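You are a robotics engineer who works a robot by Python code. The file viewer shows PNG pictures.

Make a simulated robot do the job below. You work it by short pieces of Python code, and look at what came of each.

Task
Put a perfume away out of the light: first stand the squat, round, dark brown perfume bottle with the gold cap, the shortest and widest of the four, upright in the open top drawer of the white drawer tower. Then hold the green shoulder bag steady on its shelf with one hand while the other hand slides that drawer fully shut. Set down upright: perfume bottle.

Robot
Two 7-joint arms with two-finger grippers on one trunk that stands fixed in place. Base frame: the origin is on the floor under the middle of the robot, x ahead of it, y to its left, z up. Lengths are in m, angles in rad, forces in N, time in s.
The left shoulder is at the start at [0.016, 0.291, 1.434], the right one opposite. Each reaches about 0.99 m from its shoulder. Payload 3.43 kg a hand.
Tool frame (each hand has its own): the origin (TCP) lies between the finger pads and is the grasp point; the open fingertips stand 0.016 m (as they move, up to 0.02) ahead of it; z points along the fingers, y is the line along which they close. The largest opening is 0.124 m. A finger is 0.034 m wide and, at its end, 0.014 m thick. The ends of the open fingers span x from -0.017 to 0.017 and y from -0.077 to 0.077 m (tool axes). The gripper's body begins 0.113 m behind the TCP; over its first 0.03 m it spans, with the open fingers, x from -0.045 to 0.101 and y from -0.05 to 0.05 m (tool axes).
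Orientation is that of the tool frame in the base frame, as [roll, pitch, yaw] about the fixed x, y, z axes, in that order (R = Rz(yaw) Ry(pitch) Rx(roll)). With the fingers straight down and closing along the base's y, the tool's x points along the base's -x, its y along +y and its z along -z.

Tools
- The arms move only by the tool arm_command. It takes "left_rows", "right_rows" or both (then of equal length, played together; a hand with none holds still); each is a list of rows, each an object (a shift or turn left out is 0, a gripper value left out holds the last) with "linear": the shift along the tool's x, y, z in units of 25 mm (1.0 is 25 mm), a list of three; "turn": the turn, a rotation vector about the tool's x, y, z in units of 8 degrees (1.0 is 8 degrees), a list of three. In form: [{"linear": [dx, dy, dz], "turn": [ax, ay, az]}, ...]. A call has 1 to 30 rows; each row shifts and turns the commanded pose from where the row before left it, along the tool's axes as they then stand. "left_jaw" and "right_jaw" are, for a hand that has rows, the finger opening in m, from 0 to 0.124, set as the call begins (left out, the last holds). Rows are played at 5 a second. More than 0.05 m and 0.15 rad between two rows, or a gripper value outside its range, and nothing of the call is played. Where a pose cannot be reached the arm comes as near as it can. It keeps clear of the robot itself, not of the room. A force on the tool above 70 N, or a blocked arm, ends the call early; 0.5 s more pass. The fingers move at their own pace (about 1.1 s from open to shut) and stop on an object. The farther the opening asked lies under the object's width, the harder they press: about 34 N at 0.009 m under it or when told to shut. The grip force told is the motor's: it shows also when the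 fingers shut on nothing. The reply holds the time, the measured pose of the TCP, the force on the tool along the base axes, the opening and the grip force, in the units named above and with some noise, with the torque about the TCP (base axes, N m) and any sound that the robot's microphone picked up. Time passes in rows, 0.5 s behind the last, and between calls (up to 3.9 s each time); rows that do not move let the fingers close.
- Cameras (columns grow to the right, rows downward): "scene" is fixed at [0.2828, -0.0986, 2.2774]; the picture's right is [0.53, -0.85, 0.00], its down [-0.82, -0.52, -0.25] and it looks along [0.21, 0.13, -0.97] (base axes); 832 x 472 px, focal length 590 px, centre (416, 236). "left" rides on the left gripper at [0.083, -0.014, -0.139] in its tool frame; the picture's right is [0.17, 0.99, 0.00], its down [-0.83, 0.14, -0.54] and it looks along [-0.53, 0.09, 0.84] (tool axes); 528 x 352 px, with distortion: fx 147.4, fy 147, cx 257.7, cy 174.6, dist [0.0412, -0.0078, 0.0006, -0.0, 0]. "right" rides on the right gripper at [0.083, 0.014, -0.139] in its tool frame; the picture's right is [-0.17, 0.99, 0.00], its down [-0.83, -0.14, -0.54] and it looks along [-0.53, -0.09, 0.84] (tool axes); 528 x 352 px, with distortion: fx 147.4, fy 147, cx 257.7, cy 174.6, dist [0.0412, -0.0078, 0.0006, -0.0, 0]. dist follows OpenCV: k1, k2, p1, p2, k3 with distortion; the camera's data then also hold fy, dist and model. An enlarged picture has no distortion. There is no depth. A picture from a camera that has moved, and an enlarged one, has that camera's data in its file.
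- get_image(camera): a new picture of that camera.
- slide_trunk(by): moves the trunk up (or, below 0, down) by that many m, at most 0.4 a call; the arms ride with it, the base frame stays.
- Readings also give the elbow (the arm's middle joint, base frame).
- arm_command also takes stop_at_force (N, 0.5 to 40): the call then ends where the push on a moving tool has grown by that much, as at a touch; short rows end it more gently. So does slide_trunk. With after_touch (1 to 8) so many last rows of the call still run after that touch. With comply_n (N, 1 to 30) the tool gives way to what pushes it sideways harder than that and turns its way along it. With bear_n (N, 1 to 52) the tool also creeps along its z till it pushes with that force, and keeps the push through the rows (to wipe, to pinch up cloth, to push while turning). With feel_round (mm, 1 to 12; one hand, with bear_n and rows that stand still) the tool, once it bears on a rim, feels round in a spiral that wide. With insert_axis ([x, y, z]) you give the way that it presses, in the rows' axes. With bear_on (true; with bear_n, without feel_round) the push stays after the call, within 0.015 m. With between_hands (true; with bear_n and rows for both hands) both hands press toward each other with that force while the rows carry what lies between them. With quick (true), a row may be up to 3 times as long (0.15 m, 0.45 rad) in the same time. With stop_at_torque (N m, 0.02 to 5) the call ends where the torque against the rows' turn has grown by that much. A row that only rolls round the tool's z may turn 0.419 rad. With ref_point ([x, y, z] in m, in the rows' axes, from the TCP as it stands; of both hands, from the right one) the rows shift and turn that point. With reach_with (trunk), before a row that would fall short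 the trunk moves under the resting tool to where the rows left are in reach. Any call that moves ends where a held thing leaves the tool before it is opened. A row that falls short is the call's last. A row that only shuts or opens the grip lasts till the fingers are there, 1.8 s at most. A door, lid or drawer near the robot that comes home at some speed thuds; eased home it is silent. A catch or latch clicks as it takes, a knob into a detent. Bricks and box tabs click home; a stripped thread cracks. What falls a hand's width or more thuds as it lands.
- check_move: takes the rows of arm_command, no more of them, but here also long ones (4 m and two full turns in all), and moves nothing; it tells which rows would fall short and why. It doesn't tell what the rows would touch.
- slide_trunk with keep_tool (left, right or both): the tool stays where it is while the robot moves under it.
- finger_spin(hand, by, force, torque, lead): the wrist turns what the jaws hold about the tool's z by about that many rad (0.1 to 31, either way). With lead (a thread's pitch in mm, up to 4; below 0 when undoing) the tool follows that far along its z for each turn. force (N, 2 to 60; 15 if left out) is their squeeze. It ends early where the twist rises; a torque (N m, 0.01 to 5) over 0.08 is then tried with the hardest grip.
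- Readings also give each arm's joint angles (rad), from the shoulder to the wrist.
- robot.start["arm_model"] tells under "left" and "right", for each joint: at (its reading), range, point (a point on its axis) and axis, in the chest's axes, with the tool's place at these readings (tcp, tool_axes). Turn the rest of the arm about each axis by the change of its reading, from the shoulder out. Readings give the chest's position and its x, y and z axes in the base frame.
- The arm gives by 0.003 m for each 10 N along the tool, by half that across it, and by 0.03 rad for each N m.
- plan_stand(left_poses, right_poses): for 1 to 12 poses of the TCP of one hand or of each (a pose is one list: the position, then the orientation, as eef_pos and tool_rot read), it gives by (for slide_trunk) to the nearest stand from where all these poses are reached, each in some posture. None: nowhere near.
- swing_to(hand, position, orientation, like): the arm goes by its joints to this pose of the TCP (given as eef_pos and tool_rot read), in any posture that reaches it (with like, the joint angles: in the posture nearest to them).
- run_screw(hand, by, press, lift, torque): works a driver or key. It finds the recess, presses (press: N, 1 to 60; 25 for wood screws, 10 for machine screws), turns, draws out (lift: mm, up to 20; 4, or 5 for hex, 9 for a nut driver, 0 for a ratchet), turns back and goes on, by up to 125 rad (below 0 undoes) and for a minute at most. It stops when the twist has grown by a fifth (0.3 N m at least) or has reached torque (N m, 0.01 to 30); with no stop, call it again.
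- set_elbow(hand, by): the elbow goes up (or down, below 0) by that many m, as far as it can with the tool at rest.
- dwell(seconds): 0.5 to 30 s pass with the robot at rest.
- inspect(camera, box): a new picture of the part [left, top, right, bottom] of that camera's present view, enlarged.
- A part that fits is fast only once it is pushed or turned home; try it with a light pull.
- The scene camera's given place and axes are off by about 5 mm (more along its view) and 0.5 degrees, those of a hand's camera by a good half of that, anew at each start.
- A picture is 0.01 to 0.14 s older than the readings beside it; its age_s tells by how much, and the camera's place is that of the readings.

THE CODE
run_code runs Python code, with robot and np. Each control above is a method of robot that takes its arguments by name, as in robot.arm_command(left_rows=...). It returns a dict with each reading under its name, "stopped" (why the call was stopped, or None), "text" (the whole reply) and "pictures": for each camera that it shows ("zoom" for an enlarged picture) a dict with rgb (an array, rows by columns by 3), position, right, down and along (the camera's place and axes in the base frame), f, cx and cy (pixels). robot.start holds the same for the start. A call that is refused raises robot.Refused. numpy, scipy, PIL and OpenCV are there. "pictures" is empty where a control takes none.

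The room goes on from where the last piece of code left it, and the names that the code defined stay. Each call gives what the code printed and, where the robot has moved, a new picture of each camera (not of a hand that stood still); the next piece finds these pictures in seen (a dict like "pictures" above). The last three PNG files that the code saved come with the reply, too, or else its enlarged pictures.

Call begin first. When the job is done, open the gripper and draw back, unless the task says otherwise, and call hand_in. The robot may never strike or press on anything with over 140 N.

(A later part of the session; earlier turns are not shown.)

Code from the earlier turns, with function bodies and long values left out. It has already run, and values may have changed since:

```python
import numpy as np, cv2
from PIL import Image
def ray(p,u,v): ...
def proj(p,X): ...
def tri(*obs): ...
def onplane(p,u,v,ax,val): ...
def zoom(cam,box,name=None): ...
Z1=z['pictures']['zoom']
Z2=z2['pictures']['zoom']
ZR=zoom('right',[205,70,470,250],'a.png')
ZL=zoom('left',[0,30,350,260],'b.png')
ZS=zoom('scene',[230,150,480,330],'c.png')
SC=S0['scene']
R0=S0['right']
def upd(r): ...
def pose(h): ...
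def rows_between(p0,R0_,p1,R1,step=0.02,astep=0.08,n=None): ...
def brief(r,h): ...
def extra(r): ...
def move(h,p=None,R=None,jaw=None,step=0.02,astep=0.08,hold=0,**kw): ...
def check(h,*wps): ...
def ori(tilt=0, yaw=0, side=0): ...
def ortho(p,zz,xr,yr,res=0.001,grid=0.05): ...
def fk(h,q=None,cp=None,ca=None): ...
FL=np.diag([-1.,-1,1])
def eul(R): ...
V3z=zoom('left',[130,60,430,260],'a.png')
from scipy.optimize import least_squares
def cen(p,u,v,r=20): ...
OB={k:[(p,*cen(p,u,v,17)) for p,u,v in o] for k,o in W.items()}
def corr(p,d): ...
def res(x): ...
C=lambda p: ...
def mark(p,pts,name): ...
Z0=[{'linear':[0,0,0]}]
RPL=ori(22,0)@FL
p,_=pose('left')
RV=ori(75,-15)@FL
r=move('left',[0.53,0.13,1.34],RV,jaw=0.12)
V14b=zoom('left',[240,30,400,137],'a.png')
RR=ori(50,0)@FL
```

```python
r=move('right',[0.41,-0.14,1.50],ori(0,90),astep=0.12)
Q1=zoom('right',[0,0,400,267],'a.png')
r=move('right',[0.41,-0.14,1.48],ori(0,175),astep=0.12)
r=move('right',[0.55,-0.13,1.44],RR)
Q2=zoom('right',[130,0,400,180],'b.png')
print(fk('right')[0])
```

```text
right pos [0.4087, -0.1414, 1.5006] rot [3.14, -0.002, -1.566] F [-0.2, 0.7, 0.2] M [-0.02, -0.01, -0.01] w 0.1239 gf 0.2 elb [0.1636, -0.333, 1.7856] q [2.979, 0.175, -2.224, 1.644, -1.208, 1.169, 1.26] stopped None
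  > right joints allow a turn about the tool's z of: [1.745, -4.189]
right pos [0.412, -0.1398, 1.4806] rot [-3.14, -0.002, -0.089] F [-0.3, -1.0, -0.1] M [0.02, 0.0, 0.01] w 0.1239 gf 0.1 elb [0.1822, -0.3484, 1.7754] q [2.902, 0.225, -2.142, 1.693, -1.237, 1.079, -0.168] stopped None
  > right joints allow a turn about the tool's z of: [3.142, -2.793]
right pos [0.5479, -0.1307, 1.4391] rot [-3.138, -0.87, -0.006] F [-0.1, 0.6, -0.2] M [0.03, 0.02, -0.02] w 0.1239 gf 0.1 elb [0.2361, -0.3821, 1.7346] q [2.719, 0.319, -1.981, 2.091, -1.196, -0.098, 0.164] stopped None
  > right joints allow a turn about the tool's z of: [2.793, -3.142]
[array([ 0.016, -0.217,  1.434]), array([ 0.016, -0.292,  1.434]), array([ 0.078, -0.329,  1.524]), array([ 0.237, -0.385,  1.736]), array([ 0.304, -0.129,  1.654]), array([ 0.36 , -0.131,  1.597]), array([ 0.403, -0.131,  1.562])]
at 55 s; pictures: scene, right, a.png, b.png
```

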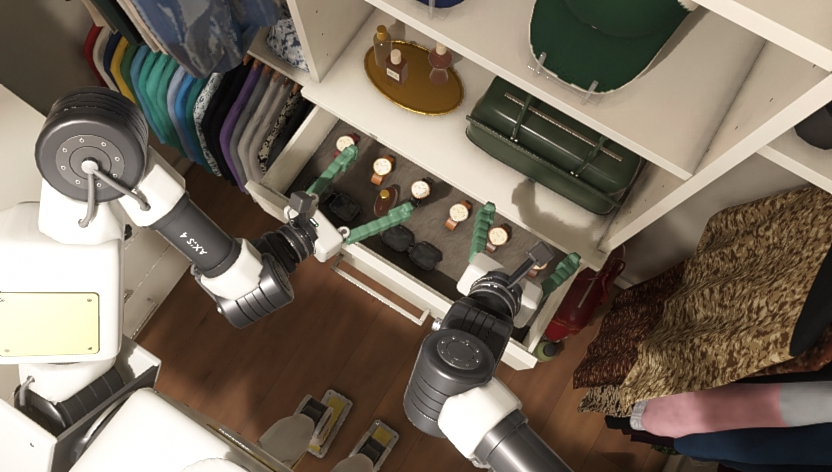

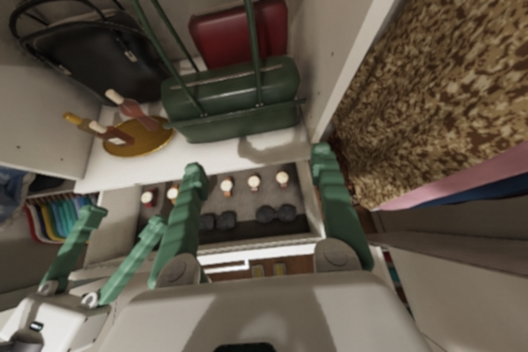

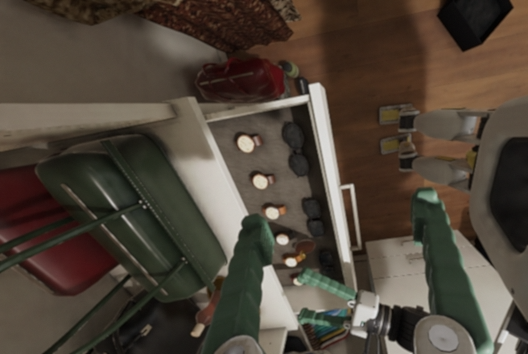

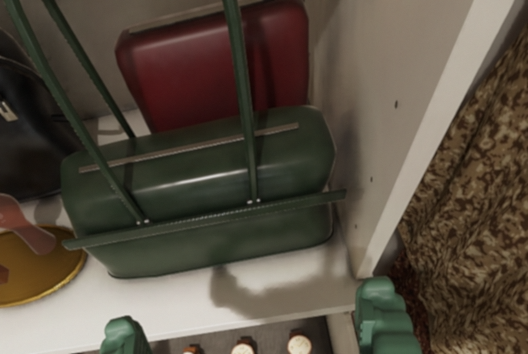

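```python
Q2b=zoom('right',[150,30,320,143],'a.png')
Q2c=zoom('right',[130,150,330,283],'b.png')
WP={k:tri(*[(C(p),u,v) for p,u,v in OB[k]])[0] for k in OB}
OR=[(ZR,*cen(ZR,342,154,17),'w1'),(ZR,*cen(ZR,292,162,17),'w2'),(ZR,*cen(ZR,199,176,15),'w4'),(ZR,*cen(ZR,153,184,15),'w5'),(ZR,*cen(ZR,110,190,15),'w6'),
    (Q1,*cen(Q1,245,144,15),'w6'),(Q1,*cen(Q1,260,181,15),'w5'),(Q1,*cen(Q1,272,212,12),'w4'),(ZR,302,31,'hl')]
for k in ('w4','w5','w6'):
    u,v=proj(Q2c,WP[k])[0];OR.append((Q2c,*cen(Q2c,u,v,22),k))
def res2(d):
    out=list(d[:3]/0.003)+list(d[3:]/0.006)
    for p,u,v,k in OR:
        o,dd=ray(corr(p,d),u,v);X=WP[k];out+=list(((X-o)/np.linalg.norm(X-o)-dd)/0.003)
    return np.array(out)
so=least_squares(res2,np.zeros(6),loss='soft_l1');DR=so.x;print(DR.round(4),so.cost)
CR=lambda p:corr(p,DR)
print('rivet L',tri((C(V14b),235,211),(CR(Q2),143,222),(CR(Q1),184,261),(C(V3z),424,119)))
print('rivet R',tri((C(V14b),382,226),(CR(Q2),253,202),(CR(Q1),143,205)))
print('zip L',tri((C(V14b),148,117),(CR(Q2),79,170),(C(V3z),416,8)))
print('zip R',tri((CR(Q2),298,125),(CR(Q1),65,186)))
print('band L',tri((C(V14b),98,205),(CR(Q2),67,243),(C(V3z),301,113)))
print('band R',tri((C(V14b),482,241),(CR(Q2),345,190),(CR(Q1),103,141)))
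SZ=zoom('scene',[450,50,660,220],'c.png')
```

```text
[ 0.0002  0.0021 -0.0057  0.0052  0.0094  0.0014] 10.206704560012207
rivet L (array([ 0.7169, -0.0267,  1.3544]), [0.0011, 0.0015, 0.0023, 0.0022])
rivet R (array([ 0.7148, -0.1429,  1.3559]), [0.0015, 0.0009, 0.0018])
zip L (array([0.7648, 0.0233, 1.3861]), [0.0015, 0.0006, 0.0013])
zip R (array([ 0.7492, -0.1929,  1.3981]), [0.0005, 0.0005])
band L (array([0.7102, 0.0628, 1.35  ]), [0.0033, 0.0043, 0.0044])
band R (array([ 0.7096, -0.2336,  1.3535]), [0.001, 0.0012, 0.0006])
at 55 s; pictures: a.png, b.png, c.png
```

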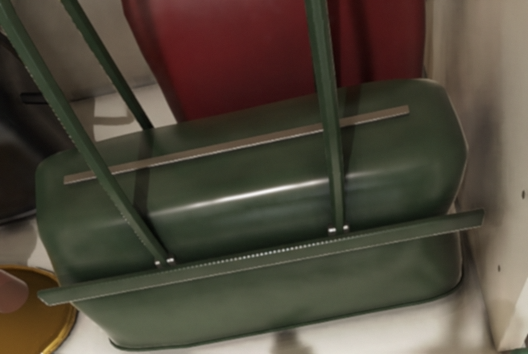

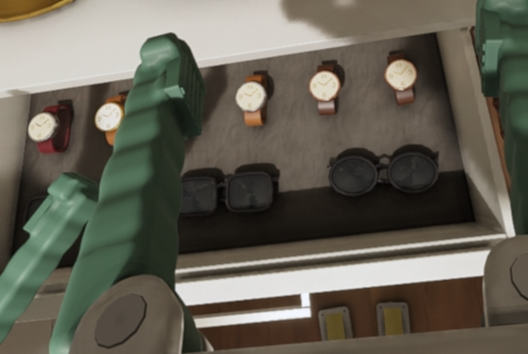

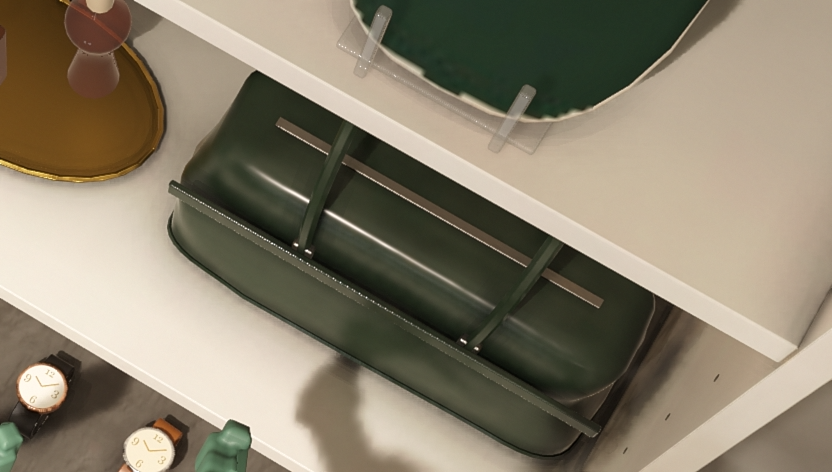

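```python
def plane(p,a,b):
    o,d1=ray(p,*a);_,d2=ray(p,*b);n=np.cross(d1,d2);n/=np.linalg.norm(n);return n,n@o
def line_at(planes,ax,val):
    A=np.array([n for n,c in planes]);b=np.array([c for n,c in planes])-A[:,ax]*val
    idx=[i for i in range(3) if i!=ax];x=np.linalg.lstsq(A[:,idx],b,rcond=None)[0];X=np.zeros(3);X[idx]=x;X[ax]=val
    return X.round(4),(A[:,idx]@x-b).round(4)
pl=[plane(C(V14b),(386,222),(503,0)),plane(CR(Q2b),(338,225),(317,0)),plane(CR(Q1),(138,206),(0,248))]
for zz in (1.36,1.40,1.45,1.5): print('R strap',line_at(pl,2,zz))
pl=[plane(C(V14b),(236,205),(297,0)),plane(CR(Q2b),(160,255),(8,0)),plane(CR(Q1),(178,266),(85,350))]
for zz in (1.36,1.40,1.45,1.5): print('L strap',line_at(pl,2,zz))
# scene camera fit
OS=[(Z2,*cen(Z2,305,237,22),'w2'),(Z2,*cen(Z2,359,270,22),'w3'),(Z2,*cen(Z2,413,303,22),'w4'),(SZ,43,387,'w3'),(SZ,149,450,'w4'),(Z1,457,341,'cap'),(Z1,329,202,'label'),(ZS,354,308,'hl')]
def res3(d):
    out=list(d[:3]/0.006)+list(d[3:]/0.009)
    for p,u,v,k in OS:
        o,dd=ray(corr(p,d),u,v);X=WP[k];out+=list(((X-o)/np.linalg.norm(X-o)-dd)/0.001)
    return np.array(out)
so=least_squares(res3,np.zeros(6),loss='soft_l1');DS=so.x;print(DS.round(4),so.cost)
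CS=lambda p:corr(p,DS)
print('upper shelf low edge',line_at([plane(CS(SZ),(135,0),(780,360)),plane(CR(R0),(425,331),(525,325))],1,0.0))
print('zip',tri((CS(SZ),280,122),(CR(Q2b),64,180),(C(V14b),148,117)),tri((CS(SZ),601,303),(CR(Q2b),408,109)))
print('handle',tri((CS(ZS),354,308),(CR(ZR),302,31),(C(ZL),370,63)),tri((CR(ZR),165,56),(C(ZL),224,34)))
```

```text
R strap (array([ 0.7134, -0.1438,  1.36  ]), array([ 0.0002, -0.0008,  0.0007]))
R strap (array([ 0.722 , -0.1475,  1.4   ]), array([-0.0002,  0.001 , -0.0008]))
R strap (array([ 0.7327, -0.1522,  1.45  ]), array([-0.0006,  0.0032, -0.0028]))
R strap (array([ 0.7434, -0.1568,  1.5   ]), array([-0.0011,  0.0053, -0.0047]))
L strap (array([ 0.7176, -0.0273,  1.36  ]), array([ 0.    , -0.0004,  0.0004]))
L strap (array([ 0.7239, -0.0265,  1.4   ]), array([ 0.0001, -0.0007,  0.0006]))
L strap (array([ 0.7317, -0.0255,  1.45  ]), array([ 0.0001, -0.001 ,  0.001 ]))
L strap (array([ 0.7395, -0.0246,  1.5   ]), array([ 0.0001, -0.0014,  0.0013]))
[-0.0052 -0.0013 -0.0024 -0.0054  0.0088  0.0037] 5.743495421233057
upper shelf low edge (array([0.6629, 0.    , 1.607 ]), array([0., 0.]))
zip (array([0.7657, 0.0233, 1.3856]), [0.0013, 0.0002, 0.0012]) (array([ 0.7614, -0.1948,  1.3895]), [0.0004, 0.0004])
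handle (array([0.3875, 0.1533, 1.1626]), [0.0012, 0.0019, 0.0013]) (array([ 0.388 , -0.0518,  1.1603]), [0.0018, 0.0018])
at 55 s; pictures: none, as the robot has not moved
```

```python
RPU=ori(30,0)@FL
check('left',([0.50,0.10,1.33],RPU),([0.385,0.08,1.29],RPU),([0.38,0.08,1.21],RPU),([0.62,0.08,1.21],RPU))
RB=ori(55,0)@FL
check('right',([0.66,-0.146,1.43],RB),([0.725,-0.146,1.405],RB))
```

```text
every row is in reach
every row is in reach
at 55 s; pictures: scene
```

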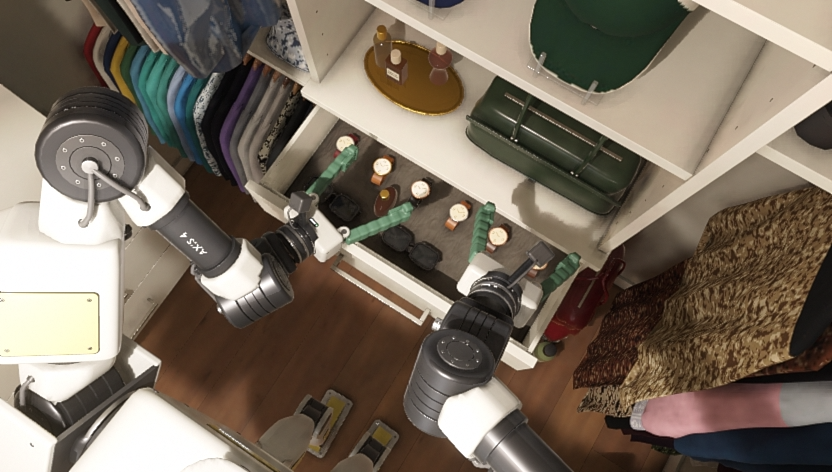

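```python
r=move('right',[0.665,-0.146,1.43],RB,jaw=0.05,step=0.015)
Q3=zoom('right',[160,50,370,190],'a.png')
r=move('left',[0.50,0.10,1.33],RPU,jaw=0.0)
r=move('left',[0.385,0.08,1.29],RPU,step=0.015)
print(fk('left')[0]);print(fk('right')[0])
V15=zoom('left',[130,20,400,200],'b.png')
```

```text
right pos [0.6671, -0.1466, 1.43] rot [3.137, -0.957, 0.004] F [-0.3, 0.5, 0.3] M [0.02, 0.0, 0.03] w 0.0494 gf 0.1 elb [0.2877, -0.3861, 1.6941] q [2.55, 0.319, -2.08, 1.801, -1.056, -0.258, -0.122] stopped None
  > right joints allow a turn about the tool's z of: [3.142, -2.967]
left pos [0.4999, 0.0993, 1.33] rot [-3.14, -0.522, 0.004] F [-0.1, 0.0, 0.4] M [0.0, -0.03, 0.02] w 0.0 gf 22.0 elb [0.2836, 0.3546, 1.7047] q [2.555, 0.246, -1.969, 2.059, -1.155, 0.106, 0.211] stopped None
  > left joints allow a turn about the tool's z of: [3.316, -2.793]
left pos [0.3847, 0.0812, 1.2891] rot [3.141, -0.528, 0.002] F [-0.2, -0.4, 0.4] M [-0.01, 0.0, -0.01] w 0.0 gf 22.6 elb [0.2742, 0.3087, 1.7214] q [2.585, 0.12, -1.85, 2.382, -1.175, 0.056, 0.661] stopped None
  > left joints allow a turn about the tool's z of: [3.665, -2.269]
[array([0.014, 0.214, 1.436]), array([0.014, 0.289, 1.436]), array([0.089, 0.303, 1.523]), array([0.274, 0.305, 1.721]), array([0.218, 0.081, 1.569]), array([0.262, 0.078, 1.501]), array([0.29 , 0.078, 1.454])]
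[array([ 0.014, -0.218,  1.436]), array([ 0.014, -0.293,  1.436]), array([ 0.09 , -0.329,  1.515]), array([ 0.286, -0.387,  1.694]), array([ 0.415, -0.15 ,  1.632]), array([ 0.467, -0.147,  1.571]), array([ 0.512, -0.147,  1.539])]
at 62 s; pictures: scene, right, left, a.png, b.png
```

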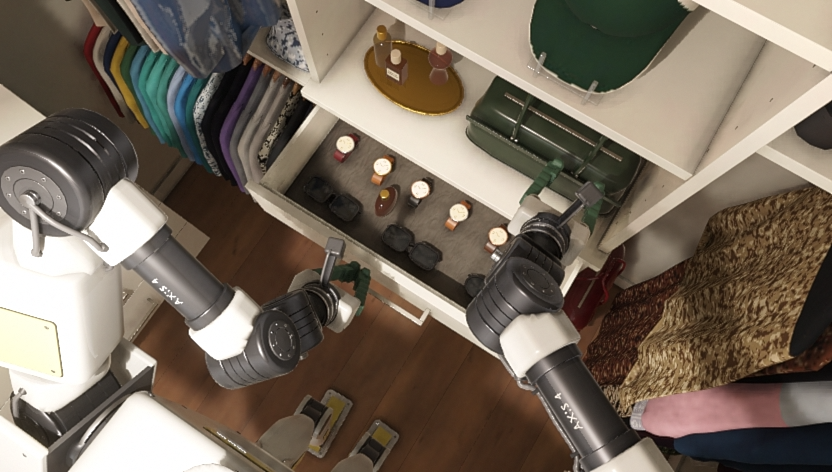

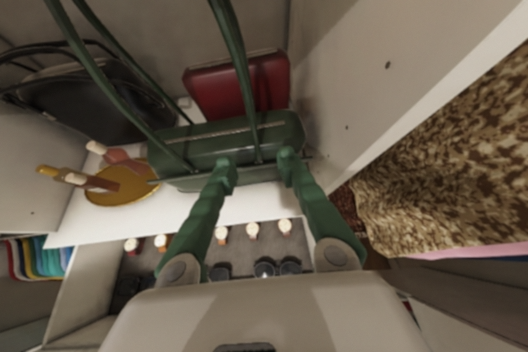

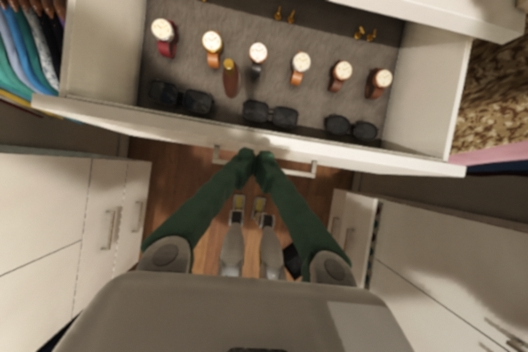

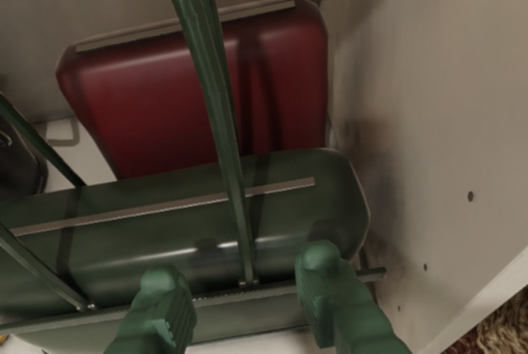

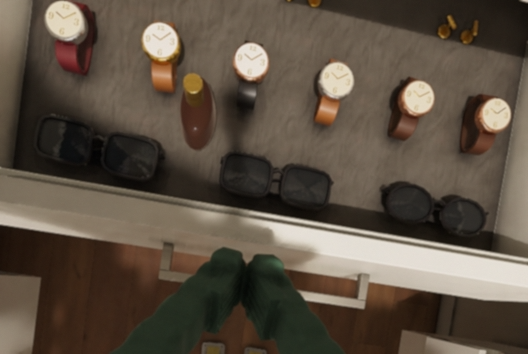

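```python
r=move('left',[0.38,0.08,1.213],RPU,step=0.008,stop_at_force=4)
pl=[plane(C(V14b),(386,222),(503,0)),plane(CR(Q2b),(338,225),(317,0)),plane(CR(Q3),(249,280),(225,130))]
for zz in (1.36,1.40,1.45): print('R strap',line_at(pl,2,zz))
r=move('right',[0.724,-0.146,1.422],RB,step=0.006,stop_at_force=3)
Q4=zoom('right',[190,100,325,190],'a.png')
S4=zoom('scene',[520,110,660,230],'b.png')
```

```text
left pos [0.3806, 0.0794, 1.2139] rot [3.14, -0.526, 0.006] F [-0.1, -1.1, 0.6] M [0.0, 0.02, 0.0] w 0.0 gf 21.9 elb [0.3135, 0.2598, 1.6799] q [2.457, 0.0, -1.96, 2.417, -1.164, -0.15, 0.782] stopped None
  > left joints allow a turn about the tool's z of: [3.665, -2.094]
R strap (array([ 0.7155, -0.1455,  1.36  ]), array([-0.0001,  0.0009, -0.0008]))
R strap (array([ 0.7216, -0.1472,  1.4   ]), array([-0.0001,  0.0007, -0.0007]))
R strap (array([ 0.7292, -0.1494,  1.45  ]), array([-0.0001,  0.0006, -0.0005]))
right pos [0.7228, -0.1461, 1.4229] rot [3.131, -0.96, 0.008] F [0.3, 0.0, -0.1] M [-0.03, 0.03, -0.02] w 0.0494 gf 0.0 elb [0.3124, -0.373, 1.6712] q [2.456, 0.281, -2.108, 1.595, -0.974, -0.246, -0.271] stopped None
  > right joints allow a turn about the tool's z of: [3.491, -2.967]
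at 68 s; pictures: scene, right, left, a.png, b.png
```

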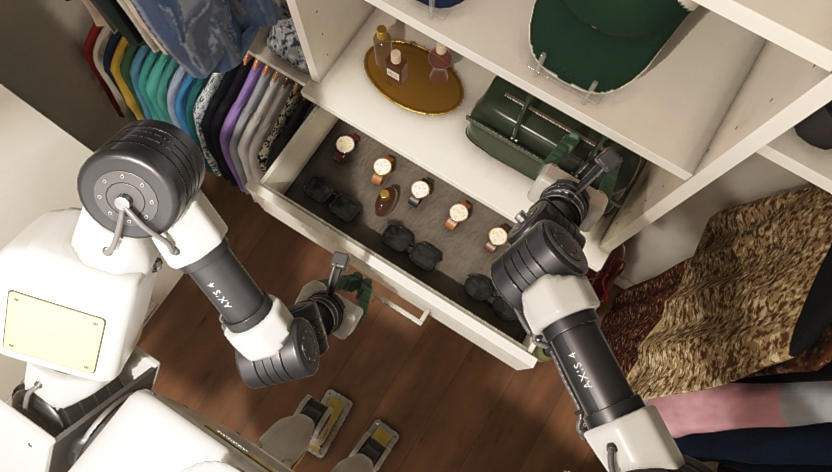

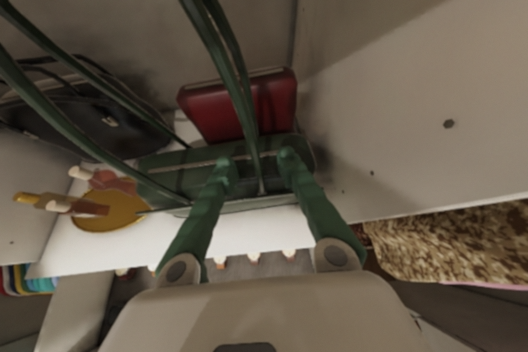

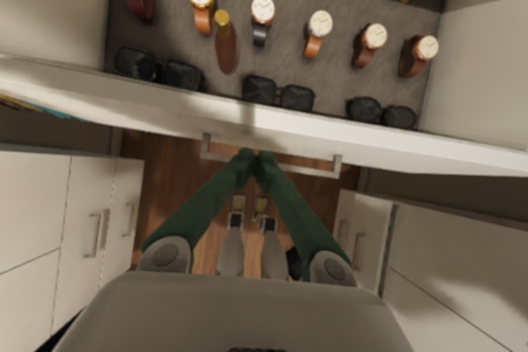

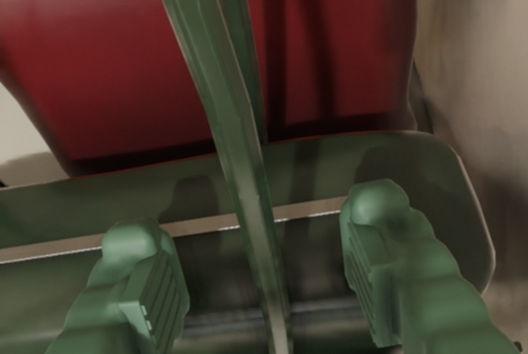

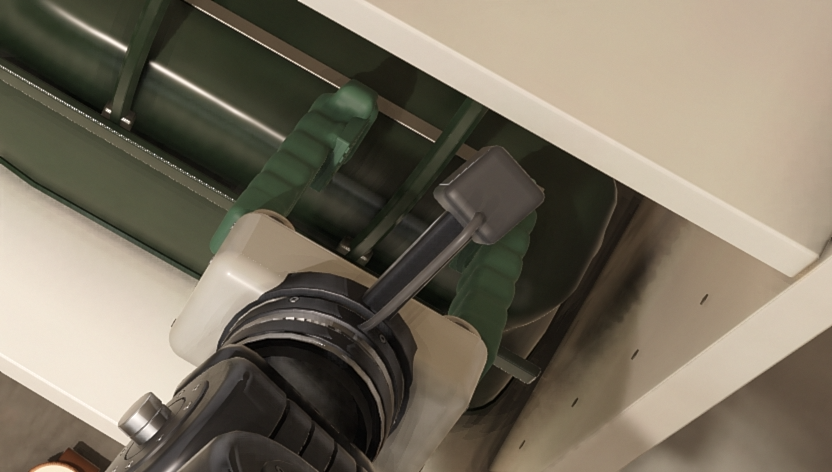

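```python
r=upd(robot.arm_command(right_rows=Z0*3,right_jaw=0.024));brief(r,'right')
r=move('right',[0.728,-0.1468,1.418],RB,step=0.002,stop_at_force=2.5)
if not r['stopped']:
    r=move('right',[0.728,-0.1468,1.392],RB,step=0.0012,stop_at_force=2.5)
d=upd(robot.dwell(seconds=0.6));brief(d,'right')
Q5=zoom('right',[190,100,325,190],'a.png')
S5=zoom('scene',[520,110,660,230],'b.png')
```

```text
right pos [0.7226, -0.146, 1.4234] rot [-3.138, -0.961, -0.003] F [-0.1, 0.6, 0.4] M [-0.01, 0.03, -0.02] w 0.0237 gf 0.0 elb [0.3083, -0.3725, 1.6681] q [2.454, 0.284, -2.105, 1.599, -0.97, -0.251, -0.267] stopped None
right pos [0.7305, -0.1459, 1.4175] rot [-3.137, -0.961, -0.003] F [-0.3, -0.3, 0.6] M [0.01, 0.0, -0.02] w 0.0237 gf 0.0 elb [0.3139, -0.3738, 1.6655] q [2.44, 0.281, -2.11, 1.583, -0.96, -0.257, -0.278] stopped None
  > right joints allow a turn about the tool's z of: [3.491, -2.967]
right pos [0.7289, -0.1463, 1.4004] rot [-3.137, -0.961, -0.003] F [0.3, 0.1, 0.2] M [-0.02, -0.01, -0.02] w 0.0237 gf 0.2 elb [0.3171, -0.3679, 1.6604] q [2.491, 0.279, -2.143, 1.63, -0.941, -0.267, -0.236] stopped stopped in row 17 (right hand): the force on the tool changed by as much as was asked; the commanded pose now lies on the row's line, as far along as the tool got
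  > right joints allow a turn about the tool's z of: [3.491, -2.967]
  > stopped in row 17 (right hand): the force on the tool changed by as much as was asked; the commanded pose now lies on the row's line, as far along as the tool got
right pos [0.729, -0.1462, 1.4004] rot [-3.138, -0.961, -0.003] F [0.0, 0.3, 0.2] M [-0.01, 0.01, -0.01] w 0.0237 gf 0.1 elb [0.3171, -0.3679, 1.6604] q [2.489, 0.278, -2.143, 1.63, -0.941, -0.267, -0.236] stopped None
at 75 s; pictures: scene, right, a.png, b.png
```

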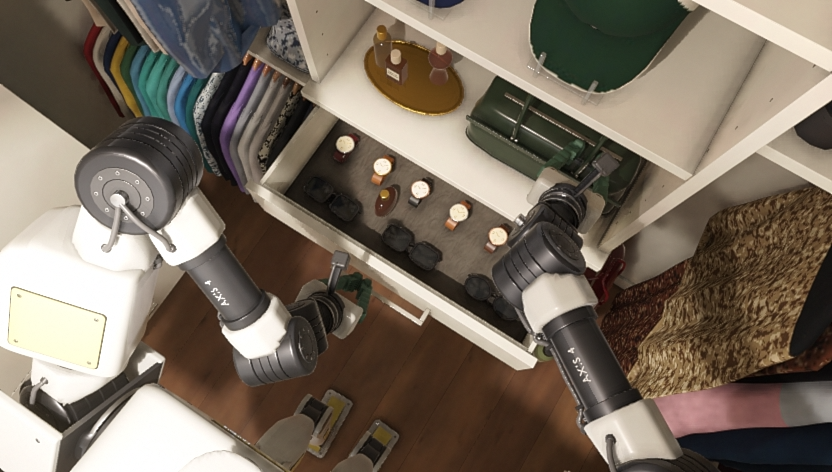

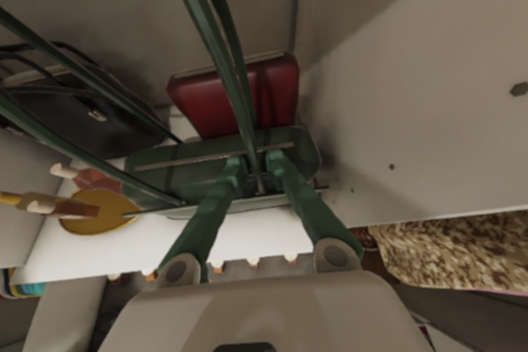

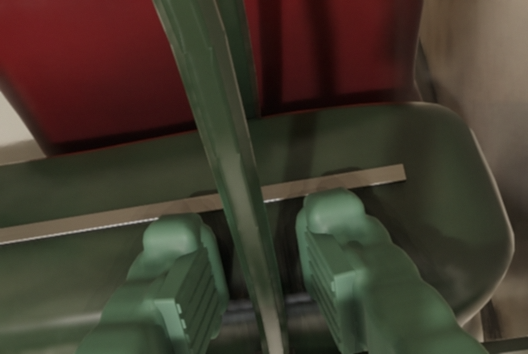

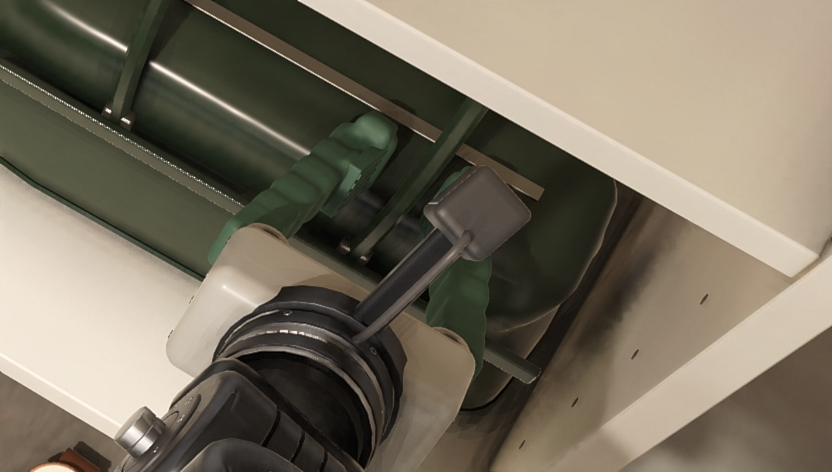

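```python
r=upd(robot.arm_command(right_rows=Z0*3,right_jaw=0.013));brief(r,'right')
r=upd(robot.arm_command(right_rows=Z0*4,right_jaw=0.002));brief(r,'right');extra(r)
Q6=zoom('right',[190,100,325,190],'a.png')
S6=zoom('scene',[520,110,660,230],'b.png')
```

```text
right pos [0.729, -0.1462, 1.4005] rot [-3.138, -0.961, -0.003] F [0.0, -0.1, -0.1] M [0.04, -0.02, 0.0] w 0.0128 gf 0.2 elb [0.3171, -0.3679, 1.6604] q [2.489, 0.278, -2.143, 1.63, -0.941, -0.267, -0.236] stopped None
right pos [0.7297, -0.1454, 1.4005] rot [-3.137, -0.964, -0.003] F [1.3, 0.2, 0.4] M [0.02, -0.01, 0.0] w 0.0021 gf 28.8 elb [0.3191, -0.3717, 1.6633] q [2.489, 0.278, -2.143, 1.628, -0.941, -0.269, -0.236] stopped None
  > right joints allow a turn about the tool's z of: [3.491, -2.967]
at 78 s; pictures: scene, right, a.png, b.png
```

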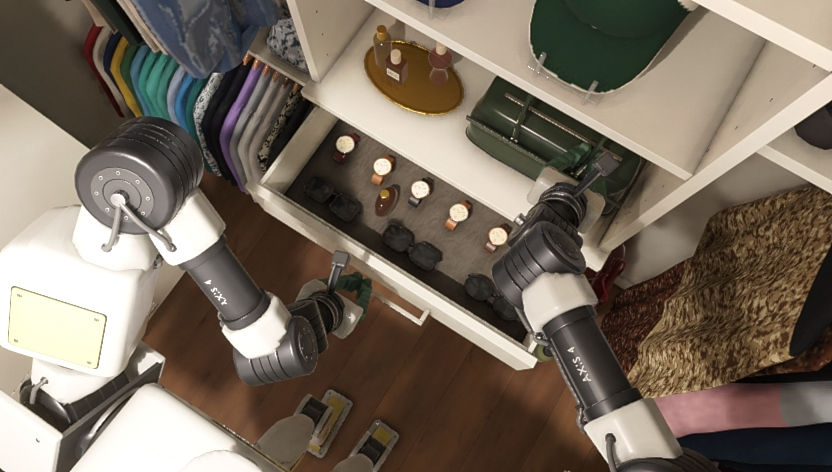

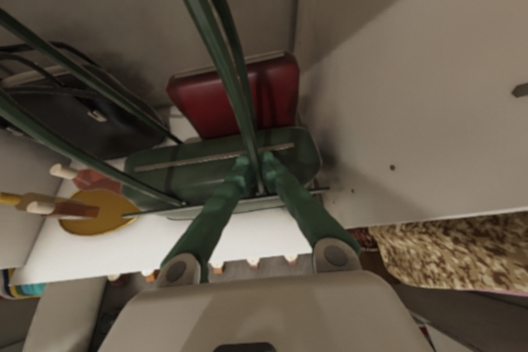

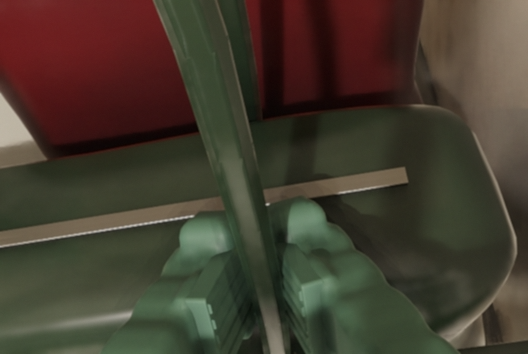

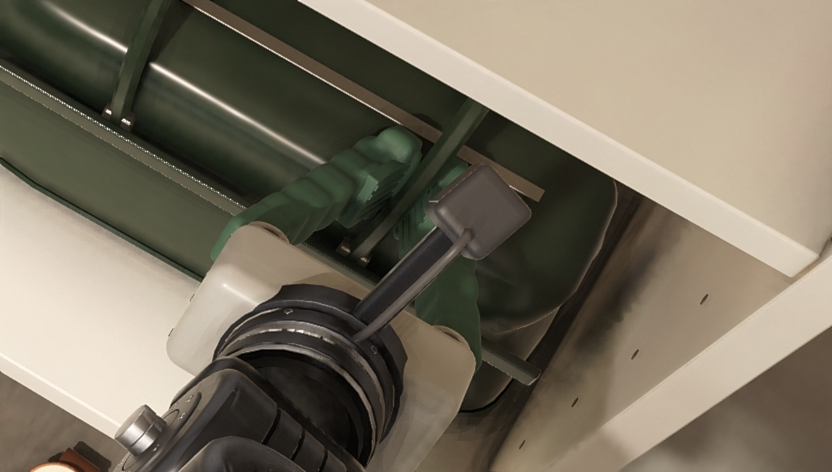

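```python
p,R=pose('right')
ax=(R.T@np.array([0,0,-1.])).round(3).tolist();print(ax)
try:
    r=upd(robot.arm_command(right_rows=Z0*5,bear_n=6,bear_on=True,insert_axis=ax));brief(r,'right');extra(r)
except robot.Refused as e: print('refused',e)
d=upd(robot.dwell(seconds=1));brief(d,'right');extra(d)
S7=zoom('scene',[520,110,660,230],'b.png')
```

```text
[-0.821, 0.003, 0.57]
right pos [0.7295, -0.1454, 1.4005] rot [-3.14, -0.962, -0.005] F [3.3, 0.8, 6.6] M [0.03, 0.01, -0.04] w 0.0021 gf 29.4 elb [0.3191, -0.3717, 1.6633] q [2.487, 0.278, -2.143, 1.627, -0.942, -0.267, -0.237] stopped None
  > right joints allow a turn about the tool's z of: [3.491, -2.967]
right pos [0.7294, -0.1455, 1.4005] rot [-3.14, -0.963, -0.003] F [2.0, 1.1, 5.3] M [0.05, -0.02, -0.04] w 0.0021 gf 29.6 elb [0.3191, -0.3717, 1.6633] q [2.487, 0.278, -2.143, 1.627, -0.942, -0.269, -0.237] stopped None
at 80 s; pictures: scene, b.png
```

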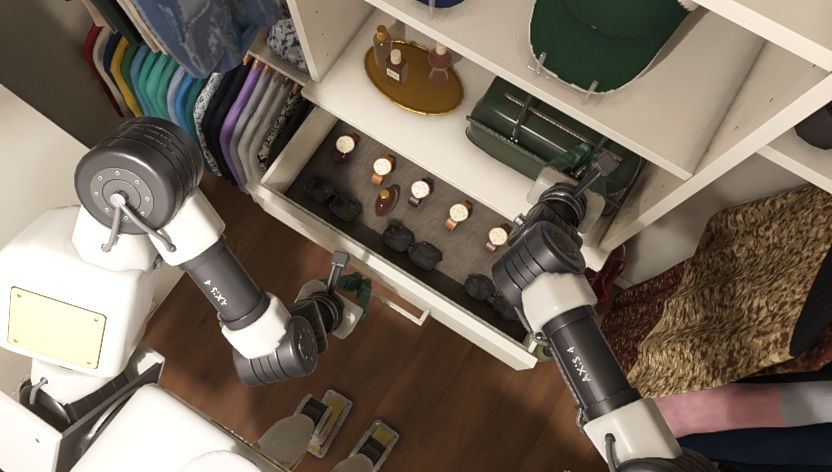

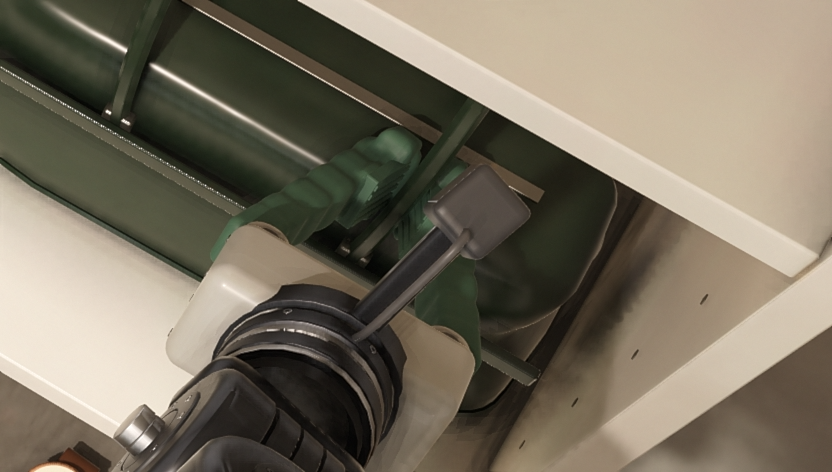

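```python
r=move('left',[0.395,0.08,1.213],RPU,step=0.003,stop_at_force=20);brief(r,'right')
r=move('left',[0.468,0.08,1.213],RPU,step=0.003,stop_at_force=25);brief(r,'right')
V16=zoom('left',[120,0,400,187],'a.png')
```

```text
left pos [0.3952, 0.0794, 1.2129] rot [-3.138, -0.522, -0.005] F [0.4, -0.9, 0.2] M [0.0, -0.01, 0.02] w 0.0 gf 21.9 elb [0.3206, 0.2727, 1.6758] q [2.494, 0.028, -1.953, 2.398, -1.164, -0.129, 0.73] stopped None
  > left joints allow a turn about the tool's z of: [3.665, -2.269]
right pos [0.7294, -0.1455, 1.4005] rot [-3.14, -0.963, -0.001] F [2.4, 1.0, 5.3] M [0.01, 0.0, -0.03] w 0.0021 gf 29.3 elb [0.3191, -0.3717, 1.6633] q [2.489, 0.276, -2.143, 1.627, -0.942, -0.269, -0.237] stopped None
left pos [0.4661, 0.0789, 1.2149] rot [3.139, -0.522, 0.004] F [-4.0, -0.1, 0.0] M [0.01, 0.05, 0.0] w 0.0 gf 28.1 elb [0.3322, 0.3022, 1.6527] q [2.423, 0.11, -2.033, 2.196, -1.126, -0.141, 0.454] stopped None
  > left joints allow a turn about the tool's z of: [3.491, -2.443]
right pos [0.7286, -0.1462, 1.4004] rot [-3.141, -0.96, -0.002] F [2.1, -0.9, 5.2] M [0.02, 0.01, -0.01] w 0.0021 gf 29.4 elb [0.3191, -0.3717, 1.6633] q [2.478, 0.276, -2.143, 1.621, -0.942, -0.269, -0.239] stopped None
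at 87 s; pictures: scene, left, a.png
```

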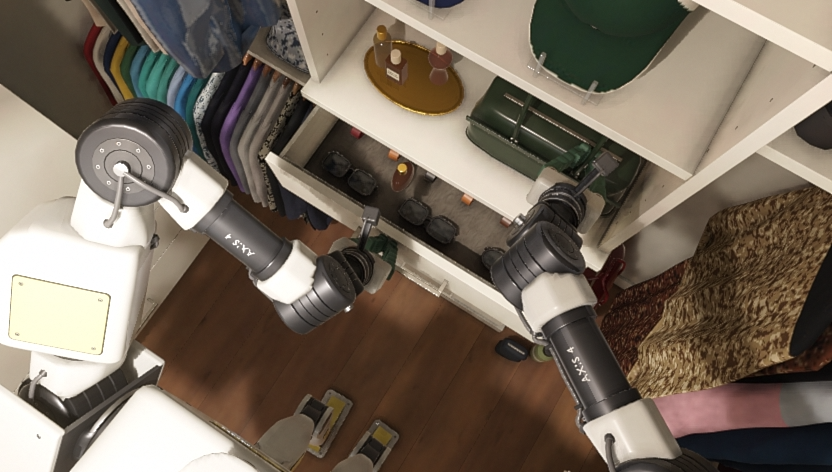

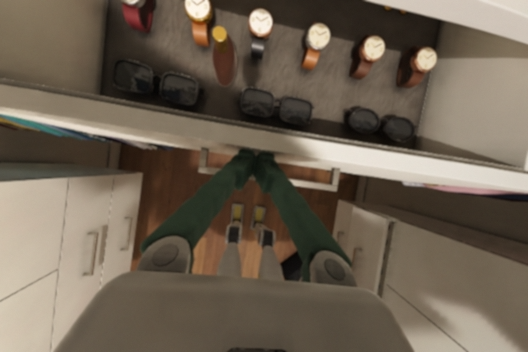

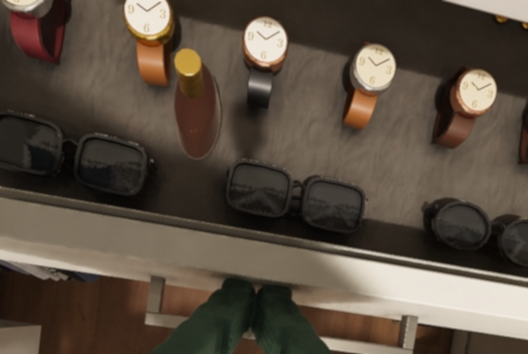

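```python
r=move('left',[0.55,0.08,1.212],RPU,step=0.003,stop_at_force=15);brief(r,'right')
V17=zoom('left',[120,0,400,187],'a.png')
print(fk('left')[0])
```

```text
left pos [0.5496, 0.0788, 1.2094] rot [3.14, -0.522, 0.003] F [-4.0, 0.0, 1.0] M [-0.02, -0.01, -0.04] w 0.0 gf 27.8 elb [0.3525, 0.3202, 1.6256] q [2.381, 0.14, -2.098, 1.95, -1.059, -0.112, 0.192] stopped None
  > left joints allow a turn about the tool's z of: [2.793, -2.793]
right pos [0.7286, -0.1462, 1.4002] rot [-3.141, -0.96, -0.002] F [1.9, 0.7, 6.4] M [-0.04, 0.01, -0.02] w 0.0021 gf 29.4 elb [0.3218, -0.3724, 1.6601] q [2.499, 0.281, -2.133, 1.63, -0.953, -0.267, -0.237] stopped None
[array([0.024, 0.217, 1.423]), array([0.024, 0.292, 1.423]), array([0.118, 0.308, 1.488]), array([0.35 , 0.318, 1.628]), array([0.394, 0.079, 1.495]), array([0.427, 0.081, 1.421]), array([0.454, 0.081, 1.374])]
at 93 s; pictures: scene, left, a.png
```

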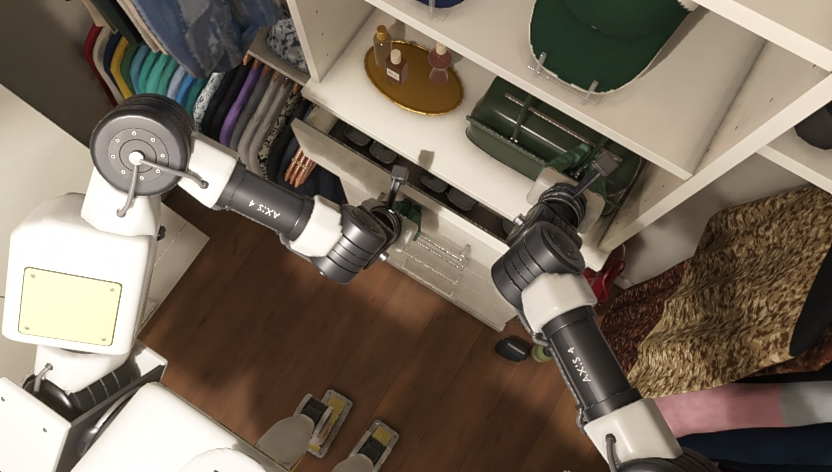

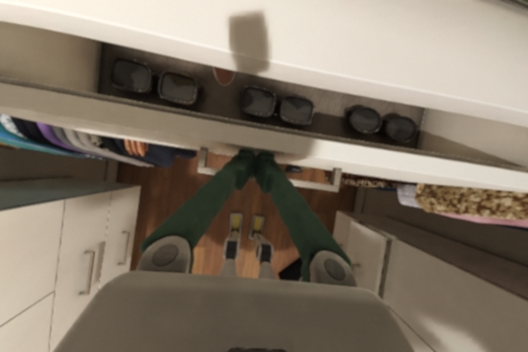

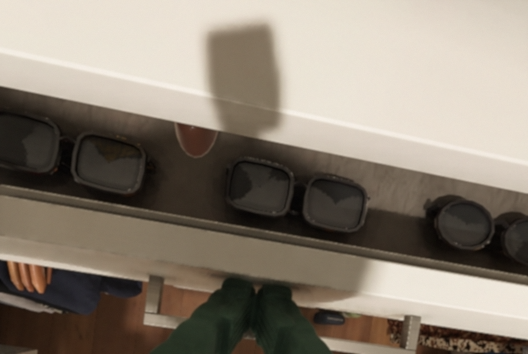

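```python
RPV=ori(40,0)@FL
r=move('left',[0.585,0.08,1.207],RPV,step=0.002,stop_at_force=12);brief(r,'right')
if not r['stopped']:
    r=move('left',[0.635,0.08,1.207],RPV,step=0.0017,stop_at_force=12);brief(r,'right')
d=upd(robot.dwell(seconds=0.6));brief(d,'left');brief(d,'right');extra(d)
V18=zoom('left',[60,40,460,300],'a.png')
S8=zoom('scene',[280,70,400,170],'b.png')
```

```text
left pos [0.5846, 0.0813, 1.2073] rot [-3.133, -0.699, -0.015] F [-3.3, -0.5, 0.8] M [0.03, 0.03, 0.01] w 0.0 gf 22.2 elb [0.3545, 0.3018, 1.6181] q [2.344, 0.105, -2.161, 1.943, -1.04, -0.326, 0.204] stopped None
  > left joints allow a turn about the tool's z of: [1.92, -2.793]
right pos [0.7283, -0.1462, 1.4002] rot [-3.141, -0.96, -0.002] F [1.7, -0.4, 5.3] M [-0.02, 0.0, 0.02] w 0.0021 gf 29.1 elb [0.3204, -0.3732, 1.6591] q [2.487, 0.278, -2.136, 1.627, -0.949, -0.271, -0.237] stopped None
left pos [0.6203, 0.0812, 1.2081] rot [3.135, -0.696, 0.005] F [-4.0, -0.3, 1.5] M [-0.02, -0.04, 0.0] w 0.0 gf 28.2 elb [0.3626, 0.3102, 1.6064] q [2.304, 0.119, -2.168, 1.817, -0.998, -0.297, 0.093] stopped stopped in row 27 (left hand): the force on the tool changed by as much as was asked; the commanded pose now lies on the row's line, as far along as the tool got
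  > left joints allow a turn about the tool's z of: [1.92, -2.967]
  > heard: thud
  > stopped in row 27 (left hand): the force on the tool changed by as much as was asked; the commanded pose now lies on the row's line, as far along as the tool got
right pos [0.7278, -0.1456, 1.3993] rot [-3.141, -0.963, -0.001] F [2.2, -0.1, 5.6] M [0.01, 0.05, 0.03] w 0.0018 gf 29.2 elb [0.3204, -0.3732, 1.6591] q [2.485, 0.279, -2.136, 1.627, -0.949, -0.271, -0.239] stopped stopped in row 27 (left hand): the force on the tool changed by as much as was asked; the commanded pose now lies on the row's line, as far along as the tool got
left pos [0.6203, 0.0812, 1.2081] rot [3.135, -0.696, 0.005] F [-3.9, -0.9, 1.9] M [-0.01, -0.05, 0.0] w 0.0 gf 27.7 elb [0.3626, 0.3102, 1.6064] q [2.306, 0.119, -2.168, 1.817, -1.0, -0.297, 0.094] stopped None
right pos [0.7279, -0.1456, 1.3993] rot [-3.141, -0.963, -0.001] F [2.2, -0.1, 6.4] M [-0.01, 0.04, -0.05] w 0.0018 gf 29.5 elb [0.3204, -0.3732, 1.6591] q [2.485, 0.279, -2.136, 1.628, -0.949, -0.272, -0.239] stopped None
at 103 s; pictures: scene, left, a.png, b.png
```

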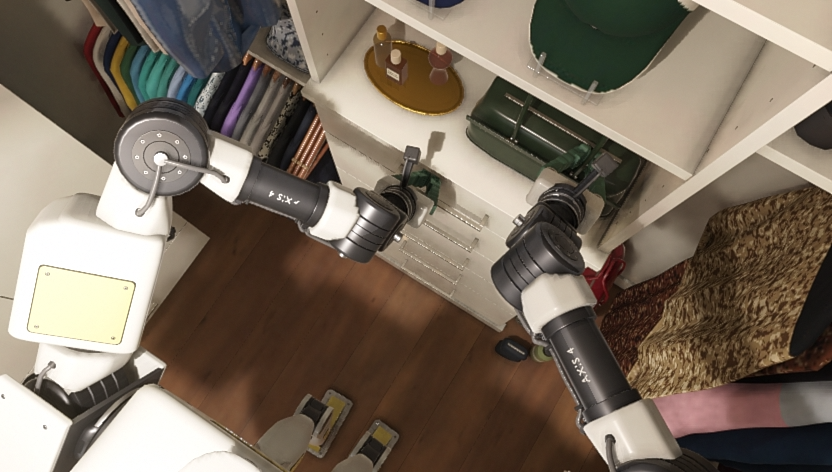

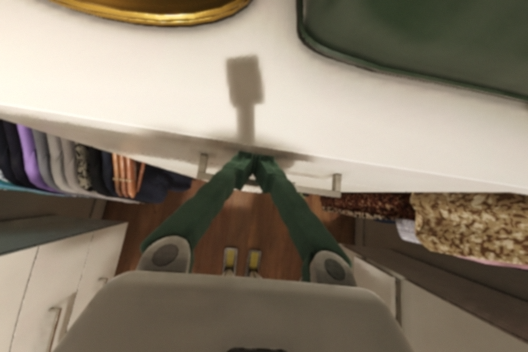

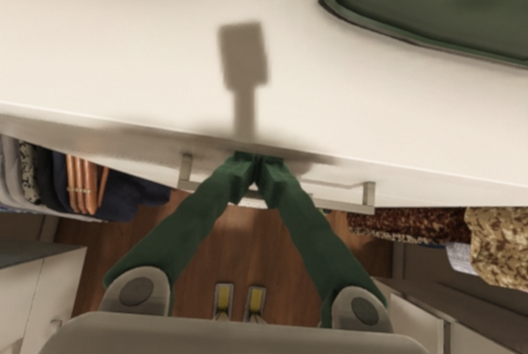

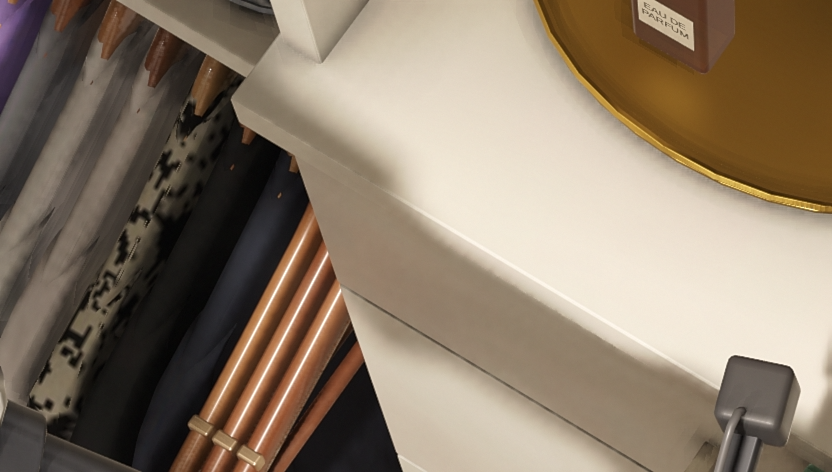

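```python
r=move('left',[0.632,0.081,1.208],RPV,step=0.0007,stop_at_force=14);brief(r,'right')
N=robot.get_image(camera='scene')['pictures']['scene']
df=np.abs(cv2.GaussianBlur(N['rgb'],(5,5),0).astype(int)-cv2.GaussianBlur(SC['rgb'],(5,5),0).astype(int)).max(2)
Image.fromarray(np.clip(df*4,0,255).astype(np.uint8)).resize((1248,708)).save('a.png')
S9=zoom('scene',[300,130,660,400],'b.png')
```

```text
left pos [0.6203, 0.0814, 1.2085] rot [-3.137, -0.694, -0.006] F [-4.8, -0.3, 2.1] M [0.02, -0.05, -0.03] w 0.0 gf 28.0 elb [0.3634, 0.3104, 1.6044] q [2.304, 0.117, -2.164, 1.813, -1.005, -0.297, 0.086] stopped stopped in row 12 (left hand): the force on the tool changed by as much as was asked; the commanded pose now lies on the row's line, as far along as the tool got
  > left joints allow a turn about the tool's z of: [1.92, -2.967]
  > stopped in row 12 (left hand): the force on the tool changed by as much as was asked; the commanded pose now lies on the row's line, as far along as the tool got
right pos [0.7277, -0.1456, 1.3991] rot [-3.14, -0.965, -0.003] F [3.3, 0.3, 8.2] M [-0.01, 0.0, 0.0] w 0.0018 gf 28.6 elb [0.3204, -0.3732, 1.6591] q [2.484, 0.279, -2.136, 1.628, -0.948, -0.276, -0.237] stopped stopped in row 12 (left hand): the force on the tool changed by as much as was asked; the commanded pose now lies on the row's line, as far along as the tool got
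at 106 s; pictures: scene, a.png, b.png
```

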